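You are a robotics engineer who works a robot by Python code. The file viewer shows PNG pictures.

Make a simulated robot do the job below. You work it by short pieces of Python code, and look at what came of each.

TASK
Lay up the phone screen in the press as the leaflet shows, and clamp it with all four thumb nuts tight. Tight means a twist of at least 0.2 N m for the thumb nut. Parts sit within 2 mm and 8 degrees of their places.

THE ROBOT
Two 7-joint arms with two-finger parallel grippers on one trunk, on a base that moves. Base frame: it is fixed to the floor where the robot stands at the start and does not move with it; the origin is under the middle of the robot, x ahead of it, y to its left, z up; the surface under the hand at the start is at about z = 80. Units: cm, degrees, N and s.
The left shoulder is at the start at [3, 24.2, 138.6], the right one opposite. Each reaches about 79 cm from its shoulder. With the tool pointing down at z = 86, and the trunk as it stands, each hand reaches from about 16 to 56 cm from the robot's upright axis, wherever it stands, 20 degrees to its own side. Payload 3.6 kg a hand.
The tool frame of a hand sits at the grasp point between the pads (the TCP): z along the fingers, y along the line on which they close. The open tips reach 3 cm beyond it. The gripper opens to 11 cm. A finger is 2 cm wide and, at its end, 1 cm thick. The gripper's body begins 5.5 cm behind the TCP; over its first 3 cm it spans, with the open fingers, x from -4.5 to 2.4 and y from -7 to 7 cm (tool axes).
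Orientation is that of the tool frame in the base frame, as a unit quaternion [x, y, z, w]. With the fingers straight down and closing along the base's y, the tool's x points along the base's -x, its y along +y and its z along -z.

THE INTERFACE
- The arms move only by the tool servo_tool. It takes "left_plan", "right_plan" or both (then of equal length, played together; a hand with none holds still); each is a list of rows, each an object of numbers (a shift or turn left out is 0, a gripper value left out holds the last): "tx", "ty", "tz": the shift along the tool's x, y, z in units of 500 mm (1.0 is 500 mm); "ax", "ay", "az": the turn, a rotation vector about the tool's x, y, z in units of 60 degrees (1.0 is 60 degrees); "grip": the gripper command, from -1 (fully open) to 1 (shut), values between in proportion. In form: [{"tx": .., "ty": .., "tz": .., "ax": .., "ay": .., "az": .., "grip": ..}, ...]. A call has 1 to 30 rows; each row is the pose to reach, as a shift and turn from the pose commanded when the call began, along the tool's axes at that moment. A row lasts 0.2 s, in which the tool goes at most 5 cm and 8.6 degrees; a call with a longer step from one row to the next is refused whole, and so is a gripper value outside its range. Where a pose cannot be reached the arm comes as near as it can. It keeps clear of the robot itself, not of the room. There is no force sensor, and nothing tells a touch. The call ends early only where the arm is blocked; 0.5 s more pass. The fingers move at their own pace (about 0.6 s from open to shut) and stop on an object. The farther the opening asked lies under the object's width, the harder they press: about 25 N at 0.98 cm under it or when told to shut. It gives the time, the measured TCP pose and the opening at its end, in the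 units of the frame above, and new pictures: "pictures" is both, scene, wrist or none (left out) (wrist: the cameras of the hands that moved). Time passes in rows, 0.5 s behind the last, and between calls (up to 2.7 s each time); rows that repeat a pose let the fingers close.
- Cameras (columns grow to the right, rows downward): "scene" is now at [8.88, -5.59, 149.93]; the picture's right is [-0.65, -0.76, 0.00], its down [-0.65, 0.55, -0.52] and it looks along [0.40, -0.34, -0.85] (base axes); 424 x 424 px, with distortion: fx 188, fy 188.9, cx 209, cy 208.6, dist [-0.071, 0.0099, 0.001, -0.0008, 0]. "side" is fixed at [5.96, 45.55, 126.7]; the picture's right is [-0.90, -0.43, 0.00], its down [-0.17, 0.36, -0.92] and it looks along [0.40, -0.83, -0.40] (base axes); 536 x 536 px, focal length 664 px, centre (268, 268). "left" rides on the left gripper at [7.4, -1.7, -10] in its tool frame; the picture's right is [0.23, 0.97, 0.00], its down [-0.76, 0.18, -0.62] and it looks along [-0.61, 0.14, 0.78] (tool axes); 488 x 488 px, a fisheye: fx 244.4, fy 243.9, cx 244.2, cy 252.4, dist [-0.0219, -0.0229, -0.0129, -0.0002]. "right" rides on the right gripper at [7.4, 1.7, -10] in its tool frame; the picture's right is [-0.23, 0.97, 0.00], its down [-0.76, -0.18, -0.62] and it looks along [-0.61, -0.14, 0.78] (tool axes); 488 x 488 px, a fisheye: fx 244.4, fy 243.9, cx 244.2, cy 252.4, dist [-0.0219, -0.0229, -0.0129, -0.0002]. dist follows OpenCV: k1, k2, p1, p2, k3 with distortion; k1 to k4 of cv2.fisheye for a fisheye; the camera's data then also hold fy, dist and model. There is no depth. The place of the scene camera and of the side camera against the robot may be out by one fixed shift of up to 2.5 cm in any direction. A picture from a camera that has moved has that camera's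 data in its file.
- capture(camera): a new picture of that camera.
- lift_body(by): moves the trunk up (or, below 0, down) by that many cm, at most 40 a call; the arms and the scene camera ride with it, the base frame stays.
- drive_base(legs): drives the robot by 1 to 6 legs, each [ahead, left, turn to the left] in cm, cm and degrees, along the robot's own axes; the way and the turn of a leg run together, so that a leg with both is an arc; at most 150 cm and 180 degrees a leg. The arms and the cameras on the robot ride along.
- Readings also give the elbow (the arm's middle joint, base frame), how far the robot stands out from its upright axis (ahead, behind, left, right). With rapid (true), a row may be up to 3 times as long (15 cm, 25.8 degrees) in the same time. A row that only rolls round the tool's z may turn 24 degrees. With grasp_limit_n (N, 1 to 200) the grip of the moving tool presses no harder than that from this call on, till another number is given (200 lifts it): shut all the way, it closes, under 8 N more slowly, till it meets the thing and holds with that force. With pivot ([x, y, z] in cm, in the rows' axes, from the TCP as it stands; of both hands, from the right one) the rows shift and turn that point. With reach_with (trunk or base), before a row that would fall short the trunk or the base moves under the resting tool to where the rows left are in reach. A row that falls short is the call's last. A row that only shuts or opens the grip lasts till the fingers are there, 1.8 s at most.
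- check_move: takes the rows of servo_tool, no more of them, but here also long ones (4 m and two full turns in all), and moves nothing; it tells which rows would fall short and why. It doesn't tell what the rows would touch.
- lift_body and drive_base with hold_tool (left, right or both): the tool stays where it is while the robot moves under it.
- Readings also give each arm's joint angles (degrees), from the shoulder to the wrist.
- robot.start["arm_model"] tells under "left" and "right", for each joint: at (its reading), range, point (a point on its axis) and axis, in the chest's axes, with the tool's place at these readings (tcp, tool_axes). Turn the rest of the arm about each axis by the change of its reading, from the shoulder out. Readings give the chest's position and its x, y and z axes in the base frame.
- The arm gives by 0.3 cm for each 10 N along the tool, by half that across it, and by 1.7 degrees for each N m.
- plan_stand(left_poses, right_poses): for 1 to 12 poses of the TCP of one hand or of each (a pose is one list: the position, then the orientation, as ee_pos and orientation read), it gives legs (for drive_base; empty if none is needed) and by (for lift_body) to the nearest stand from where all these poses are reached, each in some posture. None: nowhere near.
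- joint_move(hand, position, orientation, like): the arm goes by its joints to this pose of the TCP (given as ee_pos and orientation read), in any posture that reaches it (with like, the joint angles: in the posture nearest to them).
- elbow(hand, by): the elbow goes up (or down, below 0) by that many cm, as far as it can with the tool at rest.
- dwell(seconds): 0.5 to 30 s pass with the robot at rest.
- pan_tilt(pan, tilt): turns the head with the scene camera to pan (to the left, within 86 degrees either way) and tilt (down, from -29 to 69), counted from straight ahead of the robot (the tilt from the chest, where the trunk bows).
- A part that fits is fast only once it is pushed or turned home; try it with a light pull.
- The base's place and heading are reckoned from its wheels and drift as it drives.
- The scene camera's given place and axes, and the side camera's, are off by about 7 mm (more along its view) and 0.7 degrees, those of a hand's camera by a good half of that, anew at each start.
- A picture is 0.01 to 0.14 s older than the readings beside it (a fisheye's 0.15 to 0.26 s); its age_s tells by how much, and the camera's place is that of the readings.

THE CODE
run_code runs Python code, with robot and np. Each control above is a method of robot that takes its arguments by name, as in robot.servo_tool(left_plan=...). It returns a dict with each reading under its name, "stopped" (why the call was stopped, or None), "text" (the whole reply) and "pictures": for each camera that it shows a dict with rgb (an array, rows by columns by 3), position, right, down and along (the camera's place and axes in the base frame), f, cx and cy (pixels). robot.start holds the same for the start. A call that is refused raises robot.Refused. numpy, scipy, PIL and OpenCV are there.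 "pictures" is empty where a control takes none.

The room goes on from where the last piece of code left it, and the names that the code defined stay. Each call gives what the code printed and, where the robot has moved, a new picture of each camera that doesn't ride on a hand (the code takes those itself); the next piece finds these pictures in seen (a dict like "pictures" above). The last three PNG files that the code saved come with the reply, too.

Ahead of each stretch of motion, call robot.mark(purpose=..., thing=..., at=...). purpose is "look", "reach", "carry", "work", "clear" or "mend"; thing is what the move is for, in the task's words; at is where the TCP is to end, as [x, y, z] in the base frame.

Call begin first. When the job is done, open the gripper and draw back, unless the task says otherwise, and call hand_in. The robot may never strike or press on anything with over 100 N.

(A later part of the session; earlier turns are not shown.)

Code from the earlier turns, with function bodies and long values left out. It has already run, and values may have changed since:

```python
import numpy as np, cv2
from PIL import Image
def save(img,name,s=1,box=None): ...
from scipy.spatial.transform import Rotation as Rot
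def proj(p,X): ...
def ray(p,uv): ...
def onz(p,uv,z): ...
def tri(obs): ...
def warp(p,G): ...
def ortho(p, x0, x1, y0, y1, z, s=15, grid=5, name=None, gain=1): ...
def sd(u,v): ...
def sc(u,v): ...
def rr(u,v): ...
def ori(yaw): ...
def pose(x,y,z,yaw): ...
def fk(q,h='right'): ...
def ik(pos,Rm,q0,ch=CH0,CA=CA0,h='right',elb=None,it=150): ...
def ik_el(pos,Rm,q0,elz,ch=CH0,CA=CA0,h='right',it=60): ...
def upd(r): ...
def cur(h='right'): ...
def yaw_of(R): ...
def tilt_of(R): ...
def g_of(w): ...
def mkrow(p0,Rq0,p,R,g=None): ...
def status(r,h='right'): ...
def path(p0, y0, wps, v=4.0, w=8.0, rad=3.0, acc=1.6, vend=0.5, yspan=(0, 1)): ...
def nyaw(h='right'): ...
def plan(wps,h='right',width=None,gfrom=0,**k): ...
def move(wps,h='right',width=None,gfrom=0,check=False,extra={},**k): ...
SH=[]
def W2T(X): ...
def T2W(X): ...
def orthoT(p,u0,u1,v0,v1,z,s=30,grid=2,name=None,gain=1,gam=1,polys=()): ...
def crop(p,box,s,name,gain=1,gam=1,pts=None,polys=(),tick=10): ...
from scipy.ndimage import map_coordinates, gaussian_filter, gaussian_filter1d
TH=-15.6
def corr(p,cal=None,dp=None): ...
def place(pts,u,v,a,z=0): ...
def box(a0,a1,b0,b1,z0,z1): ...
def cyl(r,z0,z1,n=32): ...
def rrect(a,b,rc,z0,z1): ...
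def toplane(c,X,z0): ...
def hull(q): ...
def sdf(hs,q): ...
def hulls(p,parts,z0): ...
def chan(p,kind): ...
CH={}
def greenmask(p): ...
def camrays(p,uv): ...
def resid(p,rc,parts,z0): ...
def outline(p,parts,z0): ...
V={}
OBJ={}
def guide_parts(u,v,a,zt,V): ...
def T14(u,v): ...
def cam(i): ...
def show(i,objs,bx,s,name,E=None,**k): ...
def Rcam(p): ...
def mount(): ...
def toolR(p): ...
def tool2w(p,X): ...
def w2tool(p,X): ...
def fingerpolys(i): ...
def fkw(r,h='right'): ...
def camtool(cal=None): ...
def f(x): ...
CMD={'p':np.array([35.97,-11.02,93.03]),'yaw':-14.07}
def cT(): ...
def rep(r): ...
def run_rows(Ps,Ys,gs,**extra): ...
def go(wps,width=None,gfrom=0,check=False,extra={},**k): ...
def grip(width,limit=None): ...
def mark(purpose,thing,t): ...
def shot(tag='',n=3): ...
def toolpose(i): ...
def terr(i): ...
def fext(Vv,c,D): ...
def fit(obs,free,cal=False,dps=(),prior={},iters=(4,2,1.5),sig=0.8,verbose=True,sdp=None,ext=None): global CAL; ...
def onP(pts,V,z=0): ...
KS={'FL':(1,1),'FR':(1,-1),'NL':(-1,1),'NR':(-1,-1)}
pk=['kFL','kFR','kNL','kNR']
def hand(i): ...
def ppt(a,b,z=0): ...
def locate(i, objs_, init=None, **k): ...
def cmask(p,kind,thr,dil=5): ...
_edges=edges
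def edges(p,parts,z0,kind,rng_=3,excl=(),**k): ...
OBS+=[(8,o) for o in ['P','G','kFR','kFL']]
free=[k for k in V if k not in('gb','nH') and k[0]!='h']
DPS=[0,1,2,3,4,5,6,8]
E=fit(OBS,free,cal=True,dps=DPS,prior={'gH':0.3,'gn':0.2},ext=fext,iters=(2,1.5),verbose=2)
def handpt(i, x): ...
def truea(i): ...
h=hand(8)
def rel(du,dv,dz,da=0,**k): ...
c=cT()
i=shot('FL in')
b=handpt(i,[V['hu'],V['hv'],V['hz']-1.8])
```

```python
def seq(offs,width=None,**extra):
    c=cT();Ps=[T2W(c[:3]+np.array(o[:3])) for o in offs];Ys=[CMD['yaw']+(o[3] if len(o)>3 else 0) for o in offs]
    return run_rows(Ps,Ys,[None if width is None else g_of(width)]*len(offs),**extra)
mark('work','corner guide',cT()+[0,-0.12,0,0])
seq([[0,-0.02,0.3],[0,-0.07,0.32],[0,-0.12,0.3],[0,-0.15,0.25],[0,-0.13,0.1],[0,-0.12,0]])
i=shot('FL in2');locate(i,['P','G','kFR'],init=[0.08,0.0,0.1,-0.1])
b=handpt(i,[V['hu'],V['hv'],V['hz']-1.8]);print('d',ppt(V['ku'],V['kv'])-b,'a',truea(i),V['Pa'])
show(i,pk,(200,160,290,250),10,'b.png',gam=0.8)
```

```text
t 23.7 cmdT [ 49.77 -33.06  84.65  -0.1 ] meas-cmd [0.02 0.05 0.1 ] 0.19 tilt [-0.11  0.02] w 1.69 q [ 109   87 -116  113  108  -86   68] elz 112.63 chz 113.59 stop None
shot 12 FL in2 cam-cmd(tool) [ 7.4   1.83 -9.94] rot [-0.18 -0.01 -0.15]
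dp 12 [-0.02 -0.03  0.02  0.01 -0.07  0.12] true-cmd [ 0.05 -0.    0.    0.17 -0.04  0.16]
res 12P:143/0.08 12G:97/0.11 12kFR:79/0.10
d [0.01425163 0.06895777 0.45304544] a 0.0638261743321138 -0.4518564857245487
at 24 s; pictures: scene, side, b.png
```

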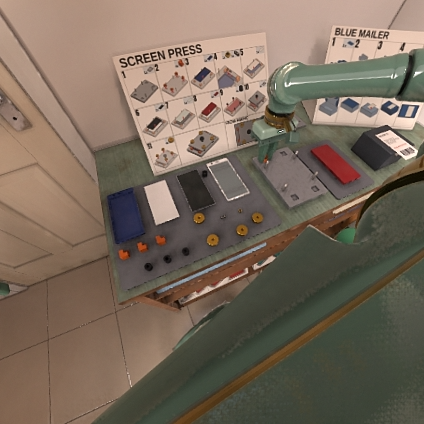

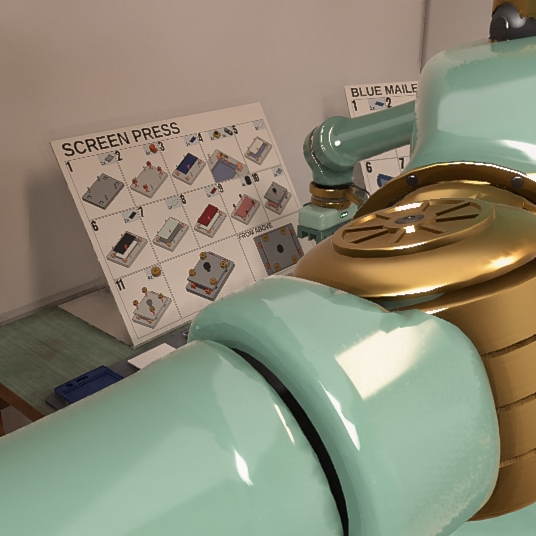

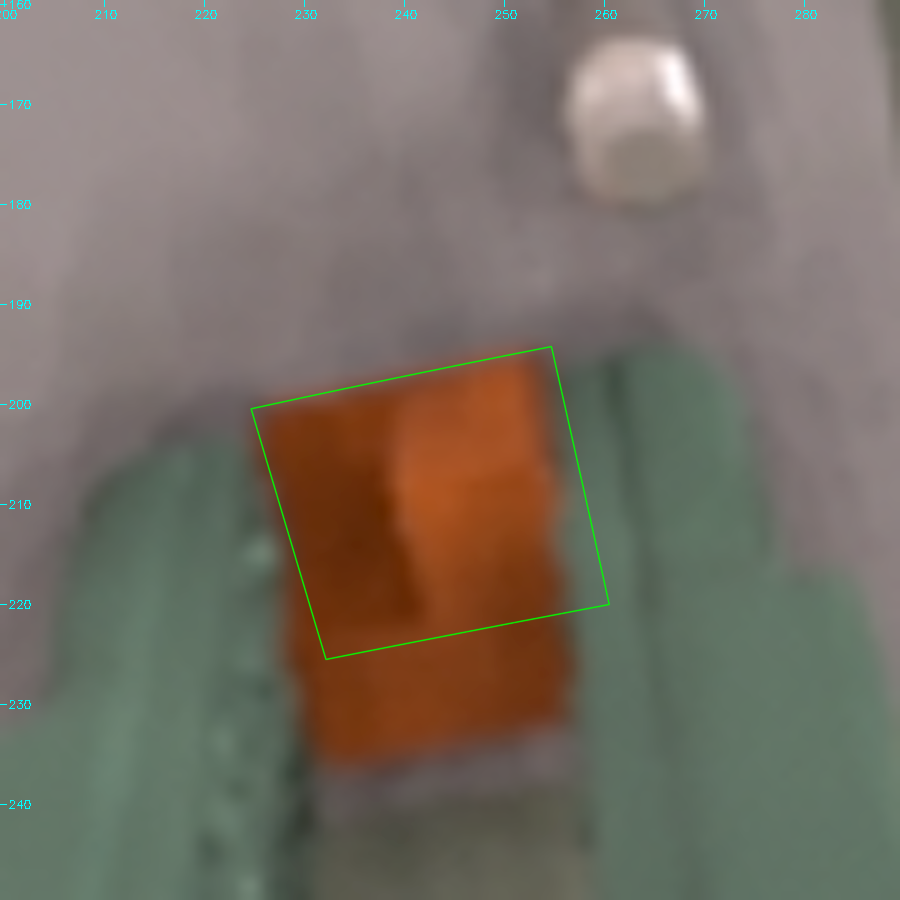

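```python
seq([[0,0.02,-0.25],[0,0.03,-0.5],[0,0.03,-0.55]])
i=shot('FL press');locate(i,['P','G','kFR'],init=[0.05,0.0,0.5,0.1])
h=hand(i);fit([(h,'hg')],['hu','hv'],iters=(2,))
b=handpt(i,[-0.04,-0.025,V['hz']-1.8]);print('d',ppt(V['ku'],V['kv'])-b,'a',truea(i),V['Pa'])
show(i,pk,(200,160,290,250),10,'b.png',gam=0.8)
```

```text
t 24.4 cmdT [ 49.77 -33.03  84.1   -0.1 ] meas-cmd [0.01 0.03 0.61] 0.3 tilt [ 0.1  -0.13] w 1.69 q [ 109   87 -116  113  108  -86   68] elz 112.63 chz 113.52 stop None
shot 13 FL press cam-cmd(tool) [  7.5    1.79 -10.64] rot [ 0.03 -0.12 -0.18]
dp 13 [ 0.07 -0.13 -0.03  0.1  -0.04 -0.2 ] true-cmd [ 0.05 -0.03  0.41  0.07 -0.22  0.15]
res 13P:148/0.10 13G:96/0.13 13kFR:79/0.10
hu=-0.014(0.01) hv=-0.030(0.01)
res 14hg:124/0.26
d [0.0128244  0.06623654 0.60098985] a 0.049549110015441045 -0.4518564857245487
at 24 s; pictures: scene, side, b.png
```

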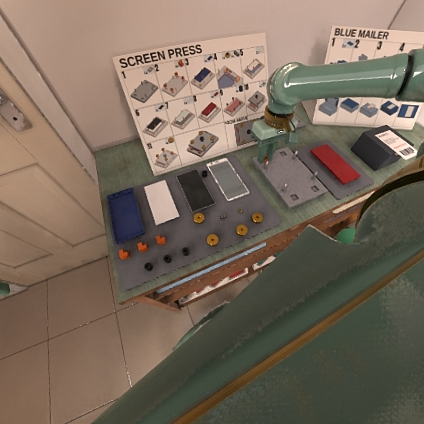

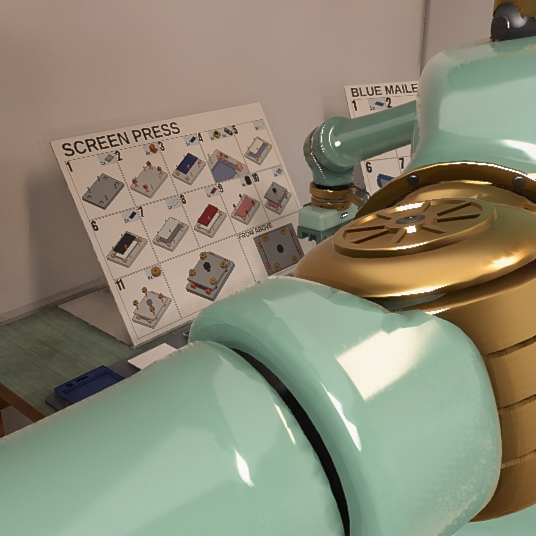

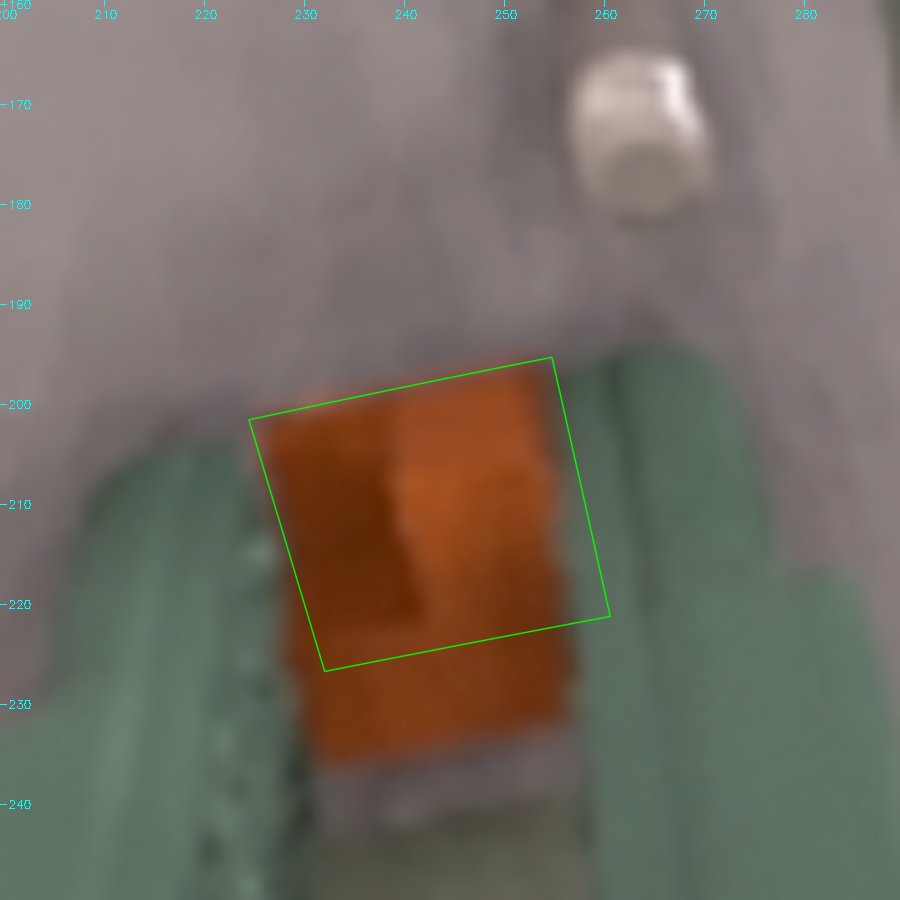

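```python
seq([[0,0,0.4],[0,0,0.7],[0,0,0.78]])
i=shot('FL pull');locate(i,['P','G','kFR'],init=[0.05,0.0,-0.2,0.1])
b=handpt(i,[-0.04,-0.025,V['hz']-1.8]);print('d',ppt(V['ku'],V['kv'])-b,'a',truea(i),V['Pa'])
show(i,pk,(200,160,290,250),10,'b.png',gam=0.8)
```

```text
t 25.3 cmdT [ 49.77 -33.03  84.88  -0.1 ] meas-cmd [ 0.03 -0.01 -0.08] 0.3 tilt [-0.11  0.02] w 1.7 q [ 109   87 -116  114  108  -87   68] elz 112.63 chz 113.57 stop None
shot 15 FL pull cam-cmd(tool) [ 7.35  1.95 -9.95] rot [-0.02 -0.01 -0.12]
dp 15 [ 0.02 -0.07 -0.03 -0.06 -0.15 -0.15] true-cmd [ 0.06 -0.02 -0.25  0.06 -0.07  0.09]
res 15P:143/0.09 15G:97/0.15 15kFR:79/0.07
d [0.0116617  0.0581535  0.47583045] a -0.014897679182162449 -0.4518564857245487
at 25 s; pictures: scene, side, b.png
```

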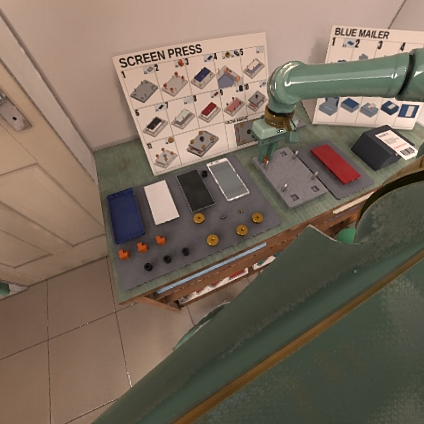

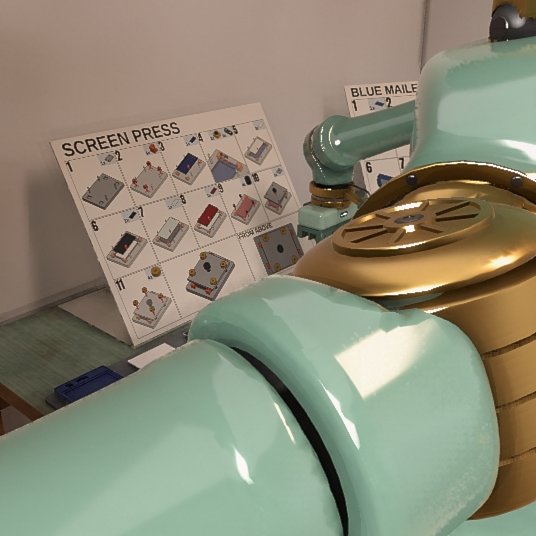

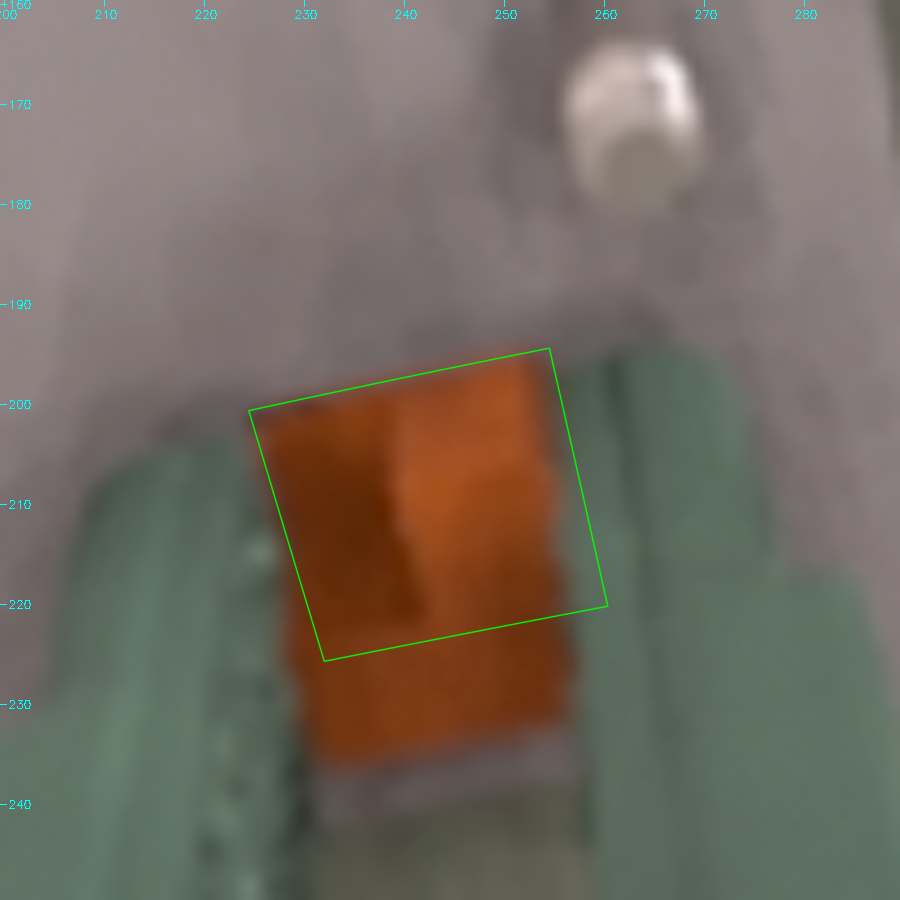

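```python
seq([[0,0,0.2]])
i=shot('FL pull2');locate(i,['P','G','kFR'],init=[0.05,0.0,-0.3,0.1])
b=handpt(i,[-0.04,-0.025,V['hz']-1.8]);print('d',ppt(V['ku'],V['kv'])-b,'a',truea(i),V['Pa'])
show(i,pk,(200,160,290,250),10,'b.png',gam=0.8)
```

```text
t 26.0 cmdT [ 49.77 -33.03  85.08  -0.1 ] meas-cmd [ 0.11 -0.01 -0.11] 0.19 tilt [-0.11  0.02] w 1.69 q [ 109   87 -116  114  109  -88   68] elz 112.57 chz 113.58 stop None
shot 16 FL pull2 cam-cmd(tool) [ 7.33  1.74 -9.93] rot [-0.06  0.12 -0.16]
dp 16 [ 0.07 -0.12 -0.04 -0.01  0.02 -0.08] true-cmd [ 0.05 -0.03 -0.22  0.16  0.02  0.12]
res 16P:141/0.11 16G:97/0.13 16kFR:78/0.10
d [0.01449615 0.06898015 0.24596093] a 0.018452811033164096 -0.4518564857245487
at 26 s; pictures: scene, side, b.png
```

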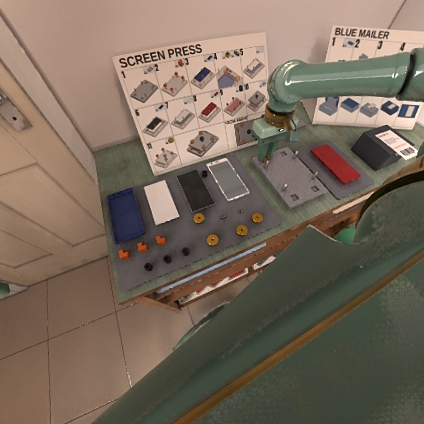

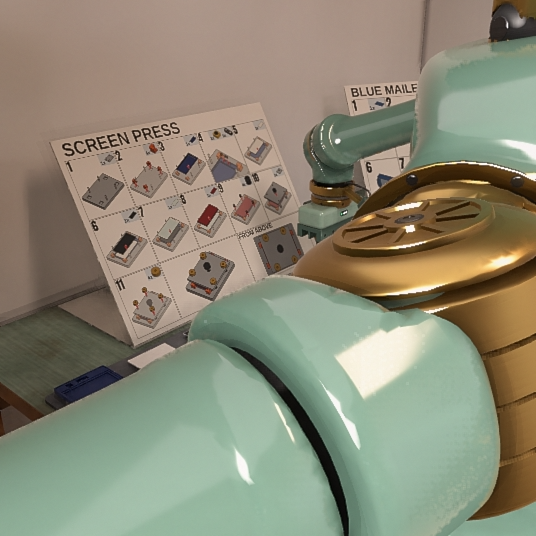

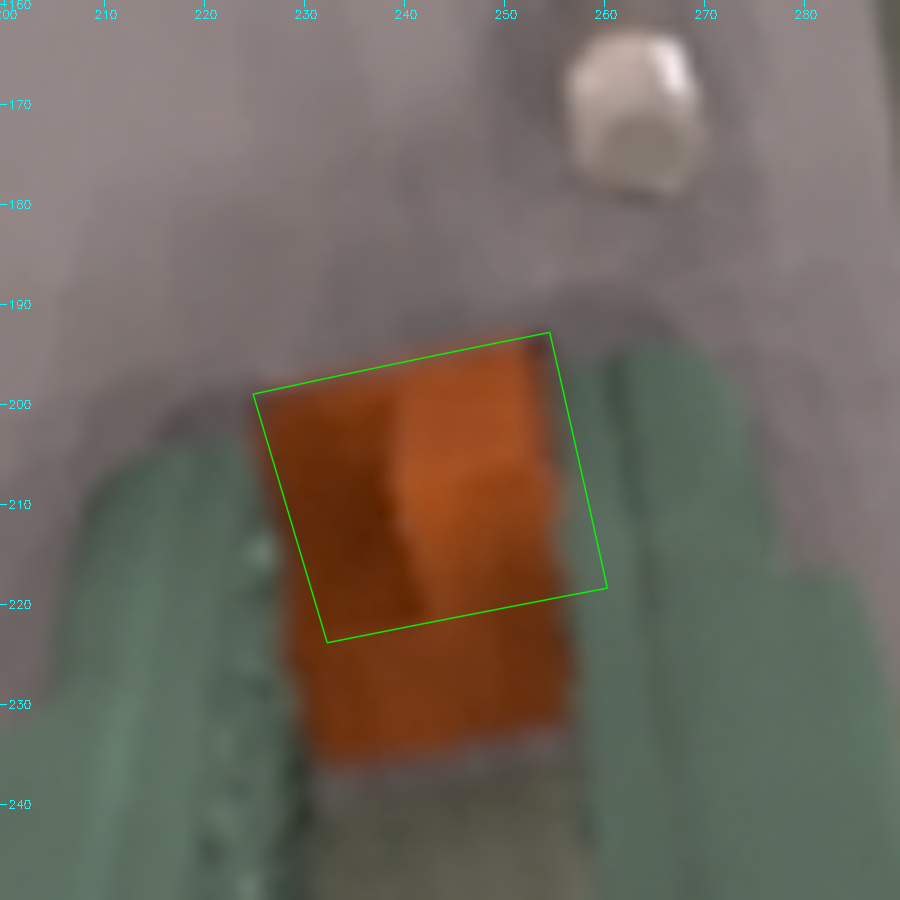

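```python
seq([[0,0.01,0.25],[0,0.03,0.42],[0,0.03,0.3],[0,0.03,0],[0,0.03,-0.3],[0,0.03,-0.7],[0,0.03,-1.1],[0,0.03,-1.35],[0,0.03,-1.35]])
def depth(i,tgt,init,objs_=['P','G','kFR']):
    locate(i,objs_,init=init,verbose=2);b=handpt(i,[V['hu'],V['hv'],V['hz']-1.8]);d=tgt-b;print('d',np.round(d,3),'a',round(truea(i),2),round(V['Pa'],2));return d
V['hu']=-0.04;V['hv']=-0.025
i=shot('FL press2');d=depth(i,ppt(V['ku'],V['kv']),[0.05,0,0.75,0.1]);a=show(i,pk,(200,160,290,250),8,None,gam=0.8)
if d[2]>0.4:
    seq([[0,0,0.5],[0,0,1.0],[0,0,1.2]])
    i=shot('FL pull3');depth(i,ppt(V['ku'],V['kv']),[0.05,0,-0.3,0.1]);a=np.hstack([a,show(i,pk,(200,160,290,250),8,None,gam=0.8)])
Image.fromarray(a).save('a.png')
```

```text
t 27.8 cmdT [ 49.77 -33.    83.73  -0.1 ] meas-cmd [0.05 0.13 0.85] 0.3 tilt [ 0.23 -0.03] w 1.7 q [ 108   87 -115  113  108  -86   68] elz 112.37 chz 113.62 stop None
shot 17 FL press2 cam-cmd(tool) [  7.41   1.87 -10.88] rot [-0.08 -0.1  -0.3 ]
dp 17 [-0.03 -0.09 -0.13  0.04 -0.12 -0.07] true-cmd [ 0.11 -0.    0.77  0.07 -0.19  0.17]
d [-0.05   0.008  0.607] a 0.07 -0.45
t 28.8 cmdT [ 49.77 -33.    84.93  -0.1 ] meas-cmd [ 0.17  0.11 -0.01] 0.07 tilt [-0.11  0.02] w 1.69 q [ 108   87 -115  113  109  -87   68] elz 112.68 chz 113.58 stop None
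shot 18 FL pull3 cam-cmd(tool) [  7.31   1.81 -10.08] rot [-0.1   0.17 -0.17]
dp 18 [ 0.02 -0.12 -0.05  0.02 -0.09 -0.19] true-cmd [ 0.11 -0.06 -0.19  0.15  0.06  0.13]
d [-0.042  0.068  0.366] a 0.03 -0.45
at 29 s; pictures: scene, side, a.png
```

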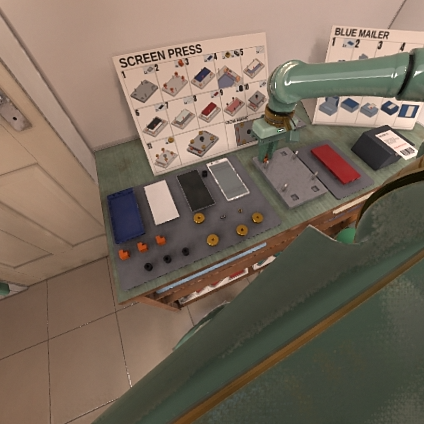

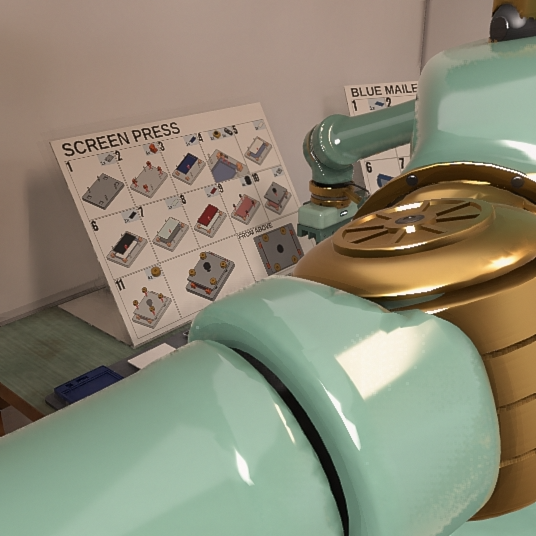

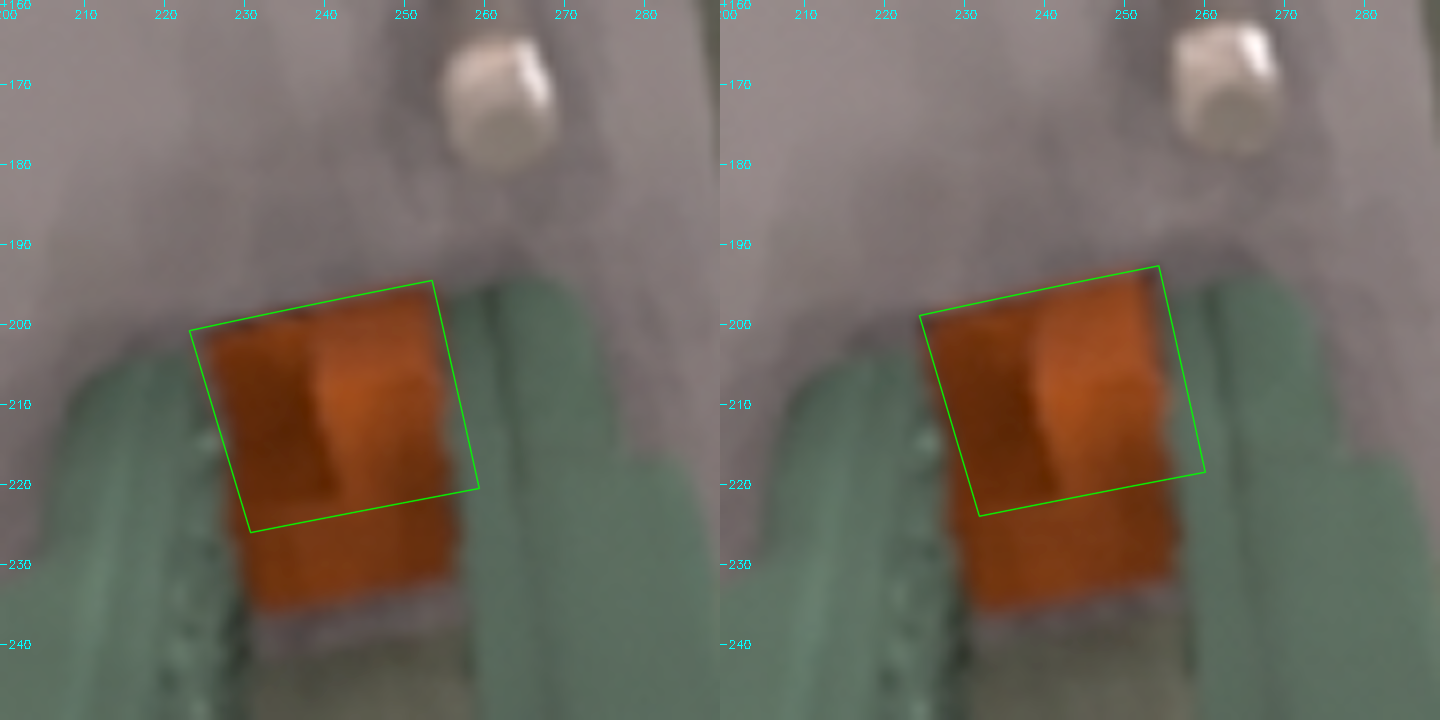

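```python
seq([[-0.03,0.03,-0.3],[-0.03,0.03,-0.48]])
mark('clear','corner guide',[49.7,-33,90])
grip(2.8)
i=shot('FL released');show(i,pk,(190,150,300,260),8,'a.png',gam=0.8)
def chk(wps):
    rows=[mkrow(CMD['p'],ori(CMD['yaw']),T2W(np.array(w[:3],float)),ori(w[3]+TH)) for w in wps]
    print(robot.check_move(right_plan=rows)['text'])
chk([[49.7,-33,90,0],[37.6,3.7,89,0],[37.6,3.7,84,0],[37.6,3.7,90,0],[40,-15,90,0],[34.5,-32.9,89.5,0],[34.5,-32.9,84.5,0]])
chk([[49.7,-33,90,0],[37.6,12.5,89,90],[37.6,12.5,84,90],[48.3,10.3,84,0],[48.3,10.3,90,0],[42,-36.6,90,0],[34.5,-40.2,90,90],[34.5,-40.2,84.5,90],[42,-36.6,90,0],[49.7,-40.3,85,-90]])
chk([[49.7,-33,90,0],[36.6,-11.7,84,0],[36.5,-16.5,84,0],[36.5,-16.5,90,0]])
```

```text
t 29.4 cmdT [ 49.74 -32.97  84.45  -0.1 ] meas-cmd [-0.02 -0.09  0.1 ] 0.19 tilt [-0.11  0.02] w 1.69 q [ 108   87 -115  113  108  -86   68] elz 112.3 chz 113.69 stop None
t 30.0 cmdT [ 49.74 -32.97  84.45  -0.1 ] meas-cmd [-0.07 -0.06  0.1 ] 0.19 tilt [-0.11  0.02] w 2.76 q [ 108   87 -115  113  108  -87   68] elz 112.16 chz 113.68 stop None
shot 19 FL released cam-cmd(tool) [  7.37   1.73 -10.21] rot [-0.02 -0.01 -0.13]
right hand would fall short: row 6, 7 (row 6: joint 4 at its end (1 is at the shoulder); short by 15.2 cm and 0.0 degrees; another posture of the arm reaches the last pose; with reach_with the robot looks for a place from which the rows are in reach)
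every row is in reach
right hand would fall short: row 3, 4 (row 3: joint 4 at its end (1 is at the shoulder); short by 0.8 cm and 0.0 degrees; the last pose is in reach with the trunk moved by 5.0 cm; with reach_with the robot looks for a place from which the rows are in reach)
at 30 s; pictures: scene, side, a.png
```

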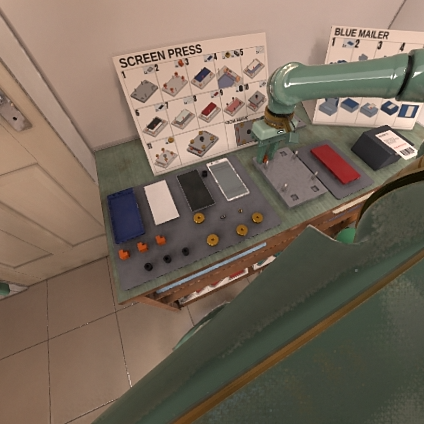

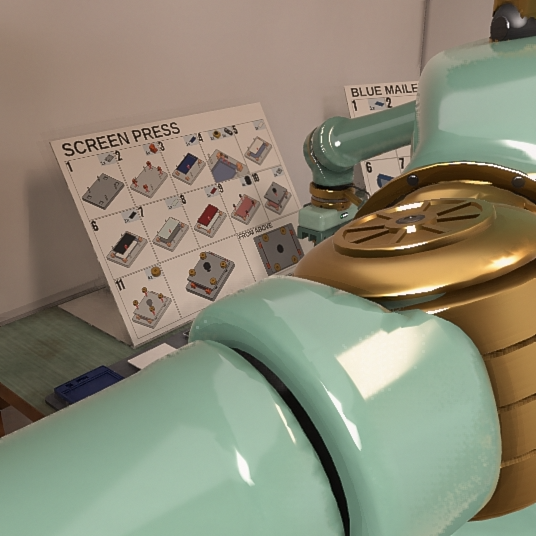

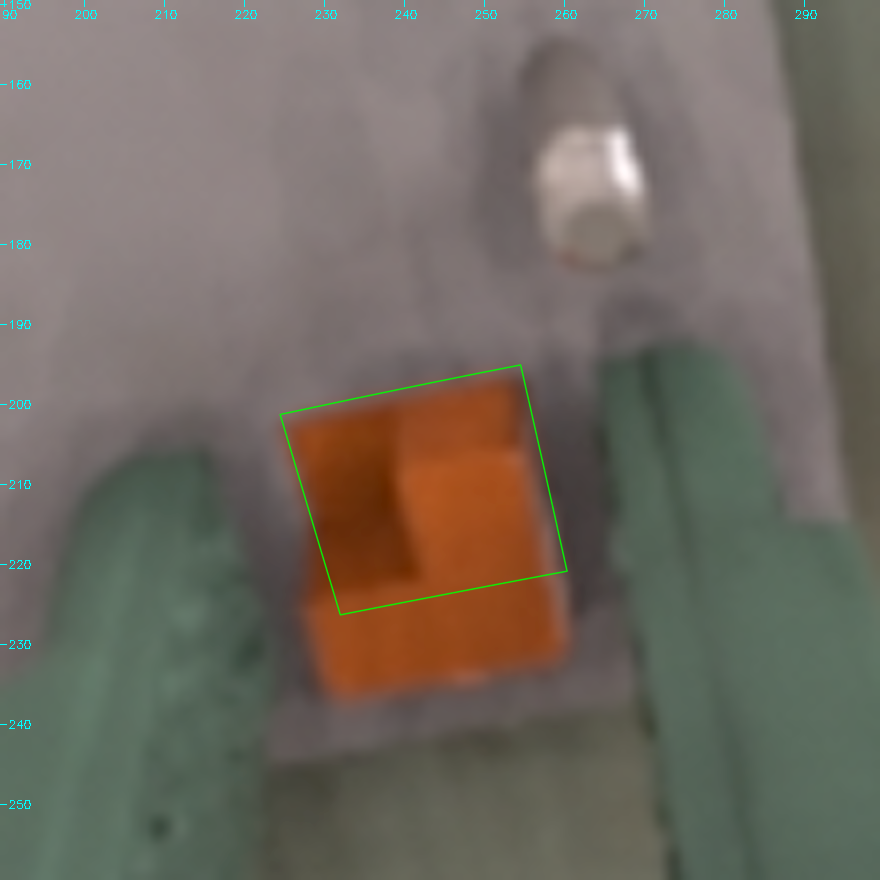

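```python
mark('clear','corner guide',[49.74,-32.97,94.4])
r=upd(robot.lift_body(by=10));CMD['p'][2]+=10;rep(r);print(r['chest position'],r['chest axes'],r['left_ee_pos'])
i=shot('after lift');locate(i,['P','G','kFR','kNL','kNR'],init=[0.05,0,-0.1,0.1]);show(i,pk+['P','G'],(70,10,430,290),4,'a.png')
for wps in ([[44,-10,91,0],[37.6,3.7,89,0],[37.6,3.7,84,0],[37.6,3.7,90,0],[40,-15,90,0],[38,-25,90,0],[34.5,-32.9,89.5,0],[34.5,-32.9,84.5,0]],
 [[44,-10,91,45],[37.6,12.5,89,90],[37.6,12.5,84,90],[48.3,10.3,84,0],[48.3,10.3,90,0],[44,-15,90,0],[42,-36.6,90,0],[34.5,-40.2,90,90],[34.5,-40.2,84.5,90],[42,-36.6,90,0],[49.7,-40.3,85,-90]],
 [[36.6,-11.7,84,0],[36.5,-16.5,84,0],[36.5,-16.5,90,0],[33.3,-20.2,84,0],[33.3,-20.2,89,0]],[[44,-45,90,0],[39.8,-52,84,0],[39.8,-52,90,0],[42,-36.6,90,0]]): chk(wps)
```

```text
t 31.8 cmdT [ 49.74 -32.97  94.45  -0.1 ] meas-cmd [ 0.1  -0.01 -0.12] 0.19 tilt [-0.47 -0.05] w 2.82 q [ 61  81 -70 106 109 -93  69] elz 120.15 chz 123.69 stop None
[3.93, -0.03, 123.69] [[0.9943, 0.0, -0.1065], [0.0, 1.0, 0.0001], [0.1065, -0.0001, 0.9943]] [44.11, 27.81, 100.82]
shot 20 after lift cam-cmd(tool) [ 7.17  1.79 -9.94] rot [-0.04  0.34 -0.28]
dp 20 [ 0.03  0.   -0.12 -0.16 -0.07  0.16] true-cmd [ 0.03 -0.11  0.01  0.07  0.35  0.16]
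res 20P:125/0.08 20G:90/0.07 20kFR:51/0.12 20kNL:39/0.22 20kNR:51/0.08
every row is in reach
every row is in reach
every row is in reach
every row is in reach
at 32 s; pictures: scene, side, a.png
```

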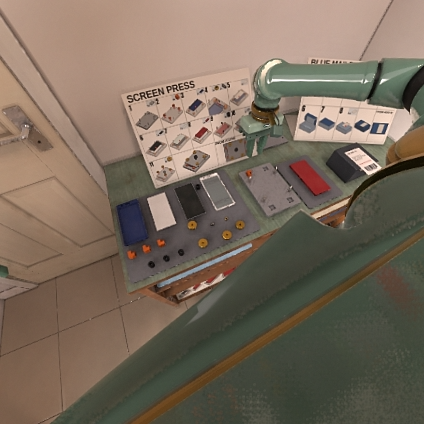

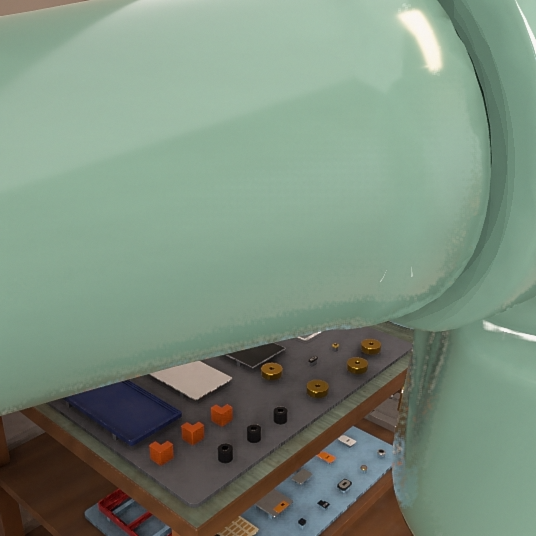

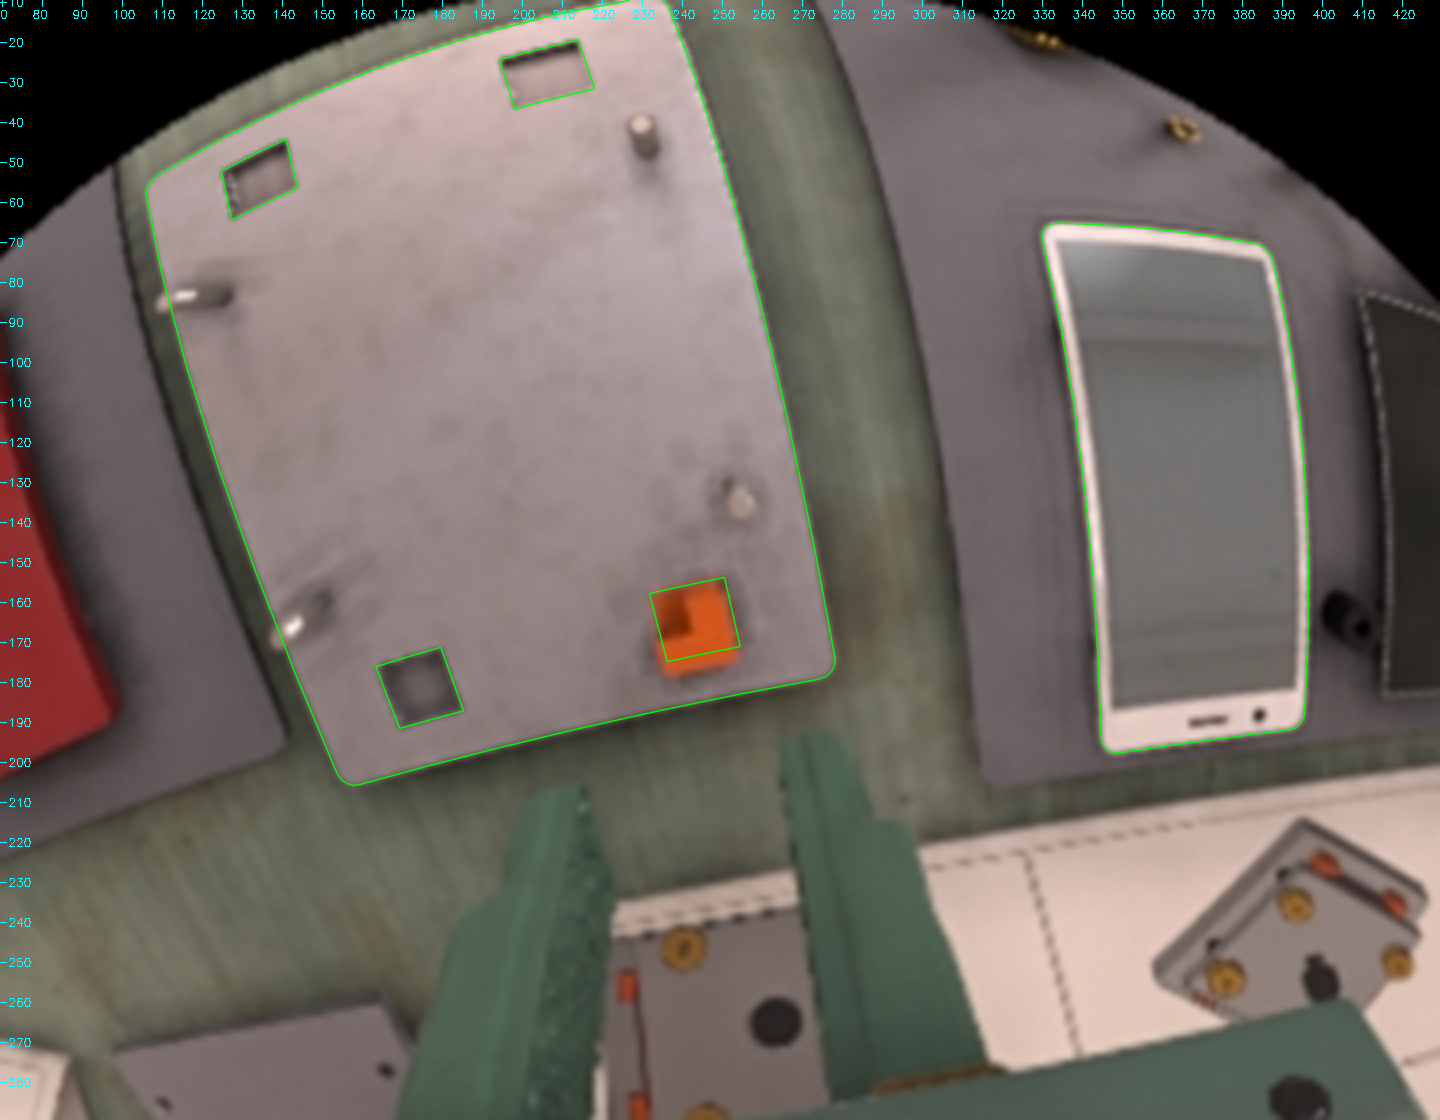

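```python
def tipT(i): return handpt(i,[0,0,-3.])
def hover_guide(k,a,via,ref,**kw):
    g='g%d'%k
    mark('reach','corner guide',[V[g+'u'],V[g+'v'],84])
    go(via+[[V[g+'u'],V[g+'v'],88.5,a],[V[g+'u'],V[g+'v'],85.8,a]],width=3.2,rad=4,**kw)
    i=shot(g+' hover');locate(i,ref,init=[0,0,-0.1,0])
    E=fit([(i,g)],[g+'u',g+'v',g+'a'],iters=(3,1.5))
    d=np.array([V[g+'u'],V[g+'v'],V['gz']-0.95])-tipT(i);da=V[g+'a']+a-truea(i);print('to go',np.round(d,2),round(da,2))
    show(i,ref+[g],(100,110,400,310),4,'a.png',gam=0.8);return d,da
V['gs']=1.75;V['gH']=1.77
d,da=hover_guide(2,0,[],['g0','g1','w','n0','n1'],v=4.5)
```

```text
t 34.9 cmdT [37.59  3.71 85.8   0.  ] meas-cmd [ 0.02 -0.05  0.01] -0.03 tilt [-0.21  0.14] w 3.22 q [  64   25  -88  107   92 -106  131] elz 107.69 chz 123.56 stop None
shot 21 g2 hover cam-cmd(tool) [ 7.37  1.86 -9.95] rot [-0.11  0.07 -0.08]
dp 21 [ 0.04  0.03  0.05 -0.13 -0.06  0.  ] true-cmd [-0.09 -0.03 -0.11  0.14  0.11  0.14]
res 21g0:117/0.16 21g1:104/0.19 21w:21/0.14 21n0:66/0.18 21n1:71/0.11
g2u=37.585(0.01) g2v=3.680(0.01) g2a=0.424(0.68)
res 21g2:118/0.17
to go [ 0.09  0.01 -1.73] 0.29
at 35 s; pictures: scene, side, a.png
```

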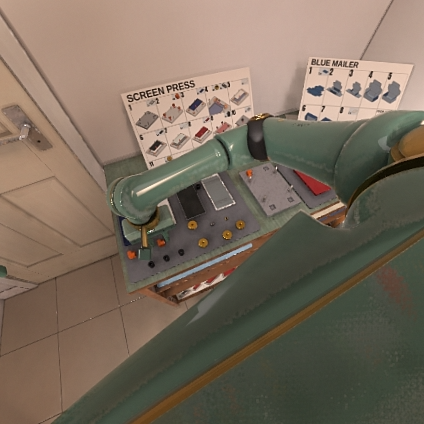

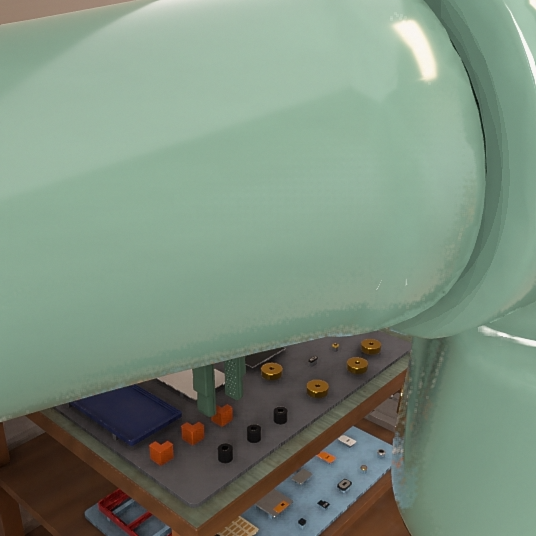

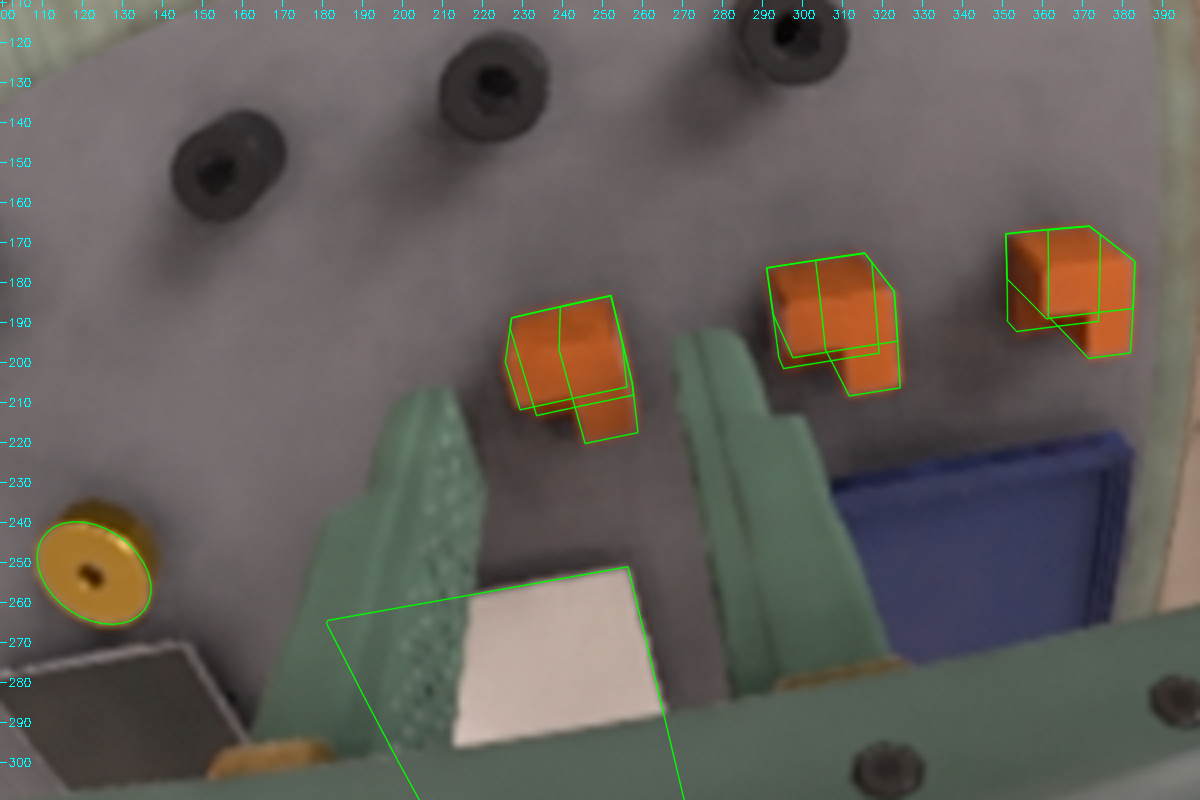

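```python
def grab_guide(d,da,a,ref):
    rel(d[0],d[1],d[2],da,v=1.2);r=grip(0)
    assert 1.55<r['right_width']<1.85
    i=shot('gripped');locate(i,ref,init=[0,0,-0.1,0],verbose=2)
    V['hz']=V['gz']-(tipT(i)[2]+3);V['hu']=V['hv']=0.;V['ha']=-a;print('hz',V['hz'])
def over_pocket(key,a,via,ref,aerr=0,**kw):
    t=ppt(KS[key][0]*V['ku'],KS[key][1]*V['kv']);z=V['Pz']+0.55+1.8-V['hz']+0.1
    mark('carry','corner guide',[t[0],t[1],z-1.15]);c=cT()
    go([[c[0],c[1],89.3,0]]+via+[[t[0]-0.02,t[1],89.3,0],[t[0]-0.02,t[1],z,a+V['Pa']+aerr]],rad=2.5,v=4.5,**kw)
    return measure_pocket(key,a,ref,True)
def measure_pocket(key,a,ref,inhand=False):
    t=ppt(KS[key][0]*V['ku'],KS[key][1]*V['kv'])
    i=shot(key);locate(i,ref,init=[0,0,-0.1,0])
    if inhand:
        h=hand(i);fit([(h,'hg')],['hu','hv'],iters=(3,2))
    b=handpt(i,[V['hu'],V['hv'],V['hz']-1.8]);d=t-b;da=a+V['Pa']-truea(i);print('d',np.round(d,3),'da',round(da,2))
    A=show(i,ref,(20,10,470,300),2,None,gam=0.8);B=show(i,['k'+key],(200,160,290,250),6,None,gam=0.8)
    o=np.zeros((580,1440,3),np.uint8);o[:,:900]=A;o[:540,900:]=B;Image.fromarray(o).save('a.png');return d,da
grab_guide(d,da,0,['g0','g1','n0','n1'])
d,da=over_pocket('NL',0,[[38.5,-18,89.3,0]],['P','kNR','kNL','n2','n3','G'])
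```

```text
t 35.8 cmdT [37.68  3.71 84.07  0.29] meas-cmd [ 0.02 -0.01 -0.11] -0.32 tilt [-0.2   0.26] w 3.22 q [  61   24  -87  104   89 -105  129] elz 106.4 chz 123.59 stop None
t 36.7 cmdT [37.68  3.71 84.07  0.29] meas-cmd [ 0.06  0.03 -0.06] 0.37 tilt [-0.23  0.03] w 1.7 q [  61   24  -87  104   89 -105  128] elz 106.41 chz 123.58 stop None
shot 22 gripped cam-cmd(tool) [  7.21   1.73 -10.06] rot [-0.17  0.19 -0.32]
dp 22 [ 0.02  0.01  0.08 -0.17  0.04 -0.04] true-cmd [-0.01 -0.02 -0.06  0.19  0.2   0.41]
hz -2.0948996534653475
t 39.6 cmdT [ 34.49 -32.9   85.82  -0.45] meas-cmd [0.11 0.04 0.09] 0.18 tilt [-0.21  0.15] w 1.7 q [ 47  93 -86 129  78 -64  79] elz 122.53 chz 123.58 stop None
shot 23 NL cam-cmd(tool) [ 7.28  1.69 -9.9 ] rot [-0.17  0.15 -0.21]
dp 23 [-0.1  -0.02 -0.03  0.03 -0.02  0.49] true-cmd [ 0.14 -0.09  0.32  0.08  0.1   0.17]
res 23P:89/0.20 23kNR:74/0.13 23kNL:29/0.18 23n2:43/0.13 23n3:70/0.13 23G:31/0.09
hu=-0.043(0.01) hv=-0.001(0.01)
res 24hg:179/0.20
d [-0.075  0.088 -0.969] da -0.17
at 40 s; pictures: scene, side, a.png
```

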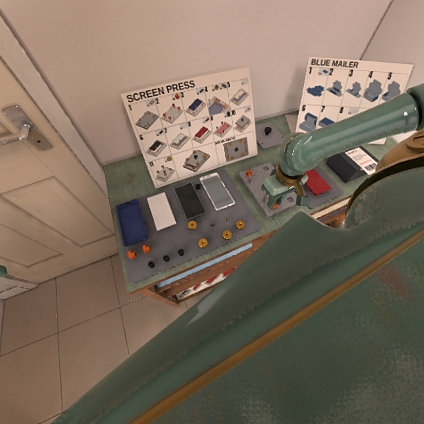

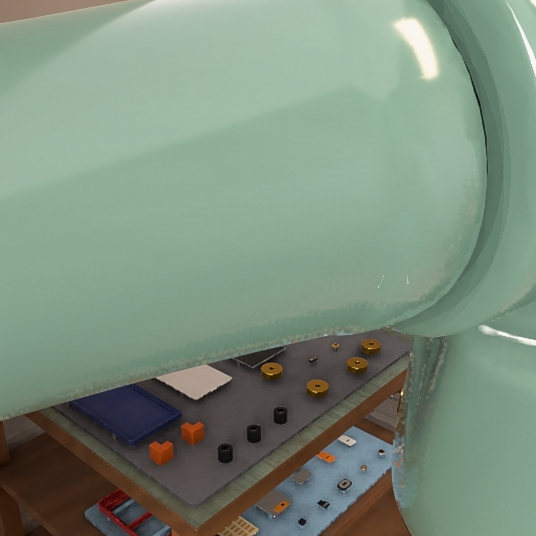

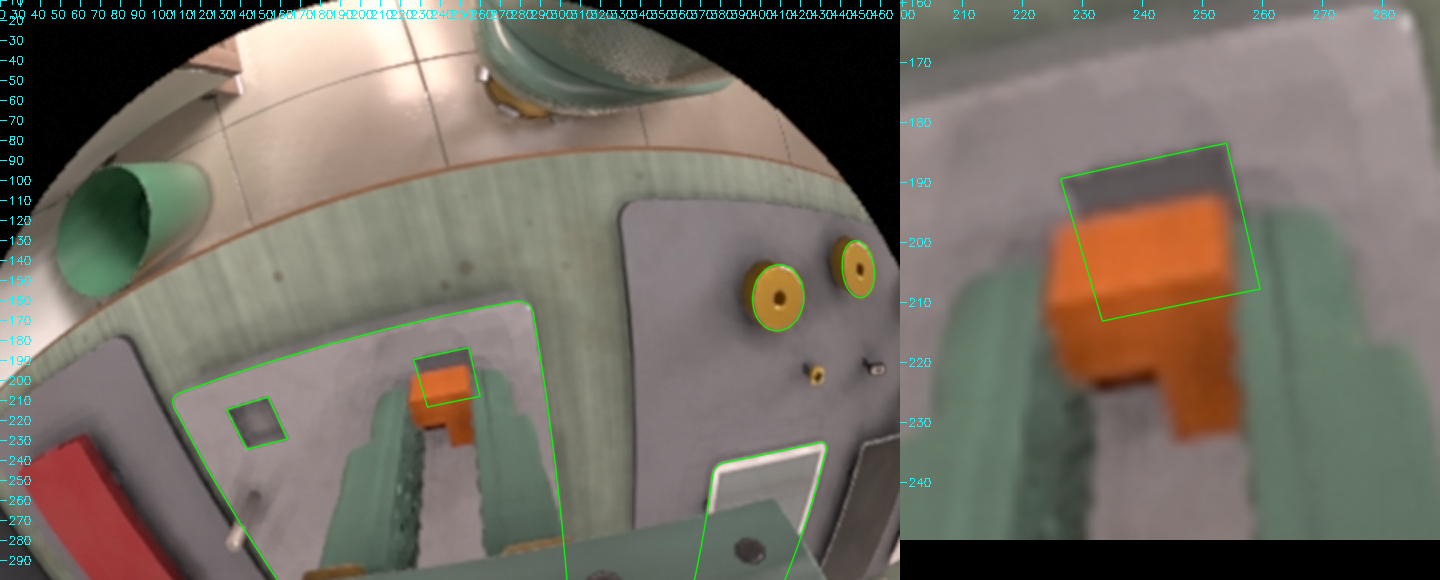

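```python
def insert_guide(key,a,ref,d,da):
    if d[2]<-0.45 or np.abs(d[:2]).max()>0.15:
        rel(d[0],d[1],d[2]+0.22,da);d,da=measure_pocket(key,a,ref)
    x,y=d[0]*0.8,d[1]*0.8;z=d[2]
    seq([[x,y,z+0.12,da],[x,y,z-0.12,da],[x,y,z-0.35,da],[x,y,z-0.55,da],[x,y,z-0.72,da]])
    return measure_pocket(key,a,ref)
ref=['P','kNR','kNL','n2','n3','G']
d,da=insert_guide('NL',0,ref,d,da)
```

```text
t 40.3 cmdT [ 34.42 -32.81  85.07  -0.63] meas-cmd [-0.01 -0.05  0.01] 0.24 tilt [-0.24 -0.08] w 1.7 q [ 46  92 -86 128  76 -64  80] elz 122.01 chz 123.59 stop None
shot 25 NL cam-cmd(tool) [  7.25   1.76 -10.08] rot [-0.    0.04 -0.29]
dp 25 [-0.05  0.04 -0.07 -0.11 -0.04 -0.12] true-cmd [ 0.06 -0.1  -0.09 -0.05  0.06  0.22]
res 25P:87/0.23 25kNR:78/0.12 25n2:35/0.14 25n3:71/0.09 25G:27/0.08
d [0.077 0.018 0.191] da -0.05
t 41.6 cmdT [ 34.48 -32.79  84.54  -0.68] meas-cmd [ 0.14 -0.02  0.07] 0.4 tilt [-0.13 -0.1 ] w 1.7 q [ 46  91 -86 127  75 -63  80] elz 122.0 chz 123.58 stop None
shot 26 NL cam-cmd(tool) [  7.27   1.63 -10.11] rot [ 0.02  0.07 -0.53]
dp 26 [-0.06 -0.04 -0.14 -0.03  0.05 -0.03] true-cmd [ 0.1  -0.1   0.02 -0.06  0.02  0.38]
res 26P:87/0.23 26kNR:79/0.13 26n2:30/0.21 26n3:76/0.10 26G:26/0.12
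d [-0.023 -0.     0.61 ] da -0.16
at 42 s; pictures: scene, side, a.png
```

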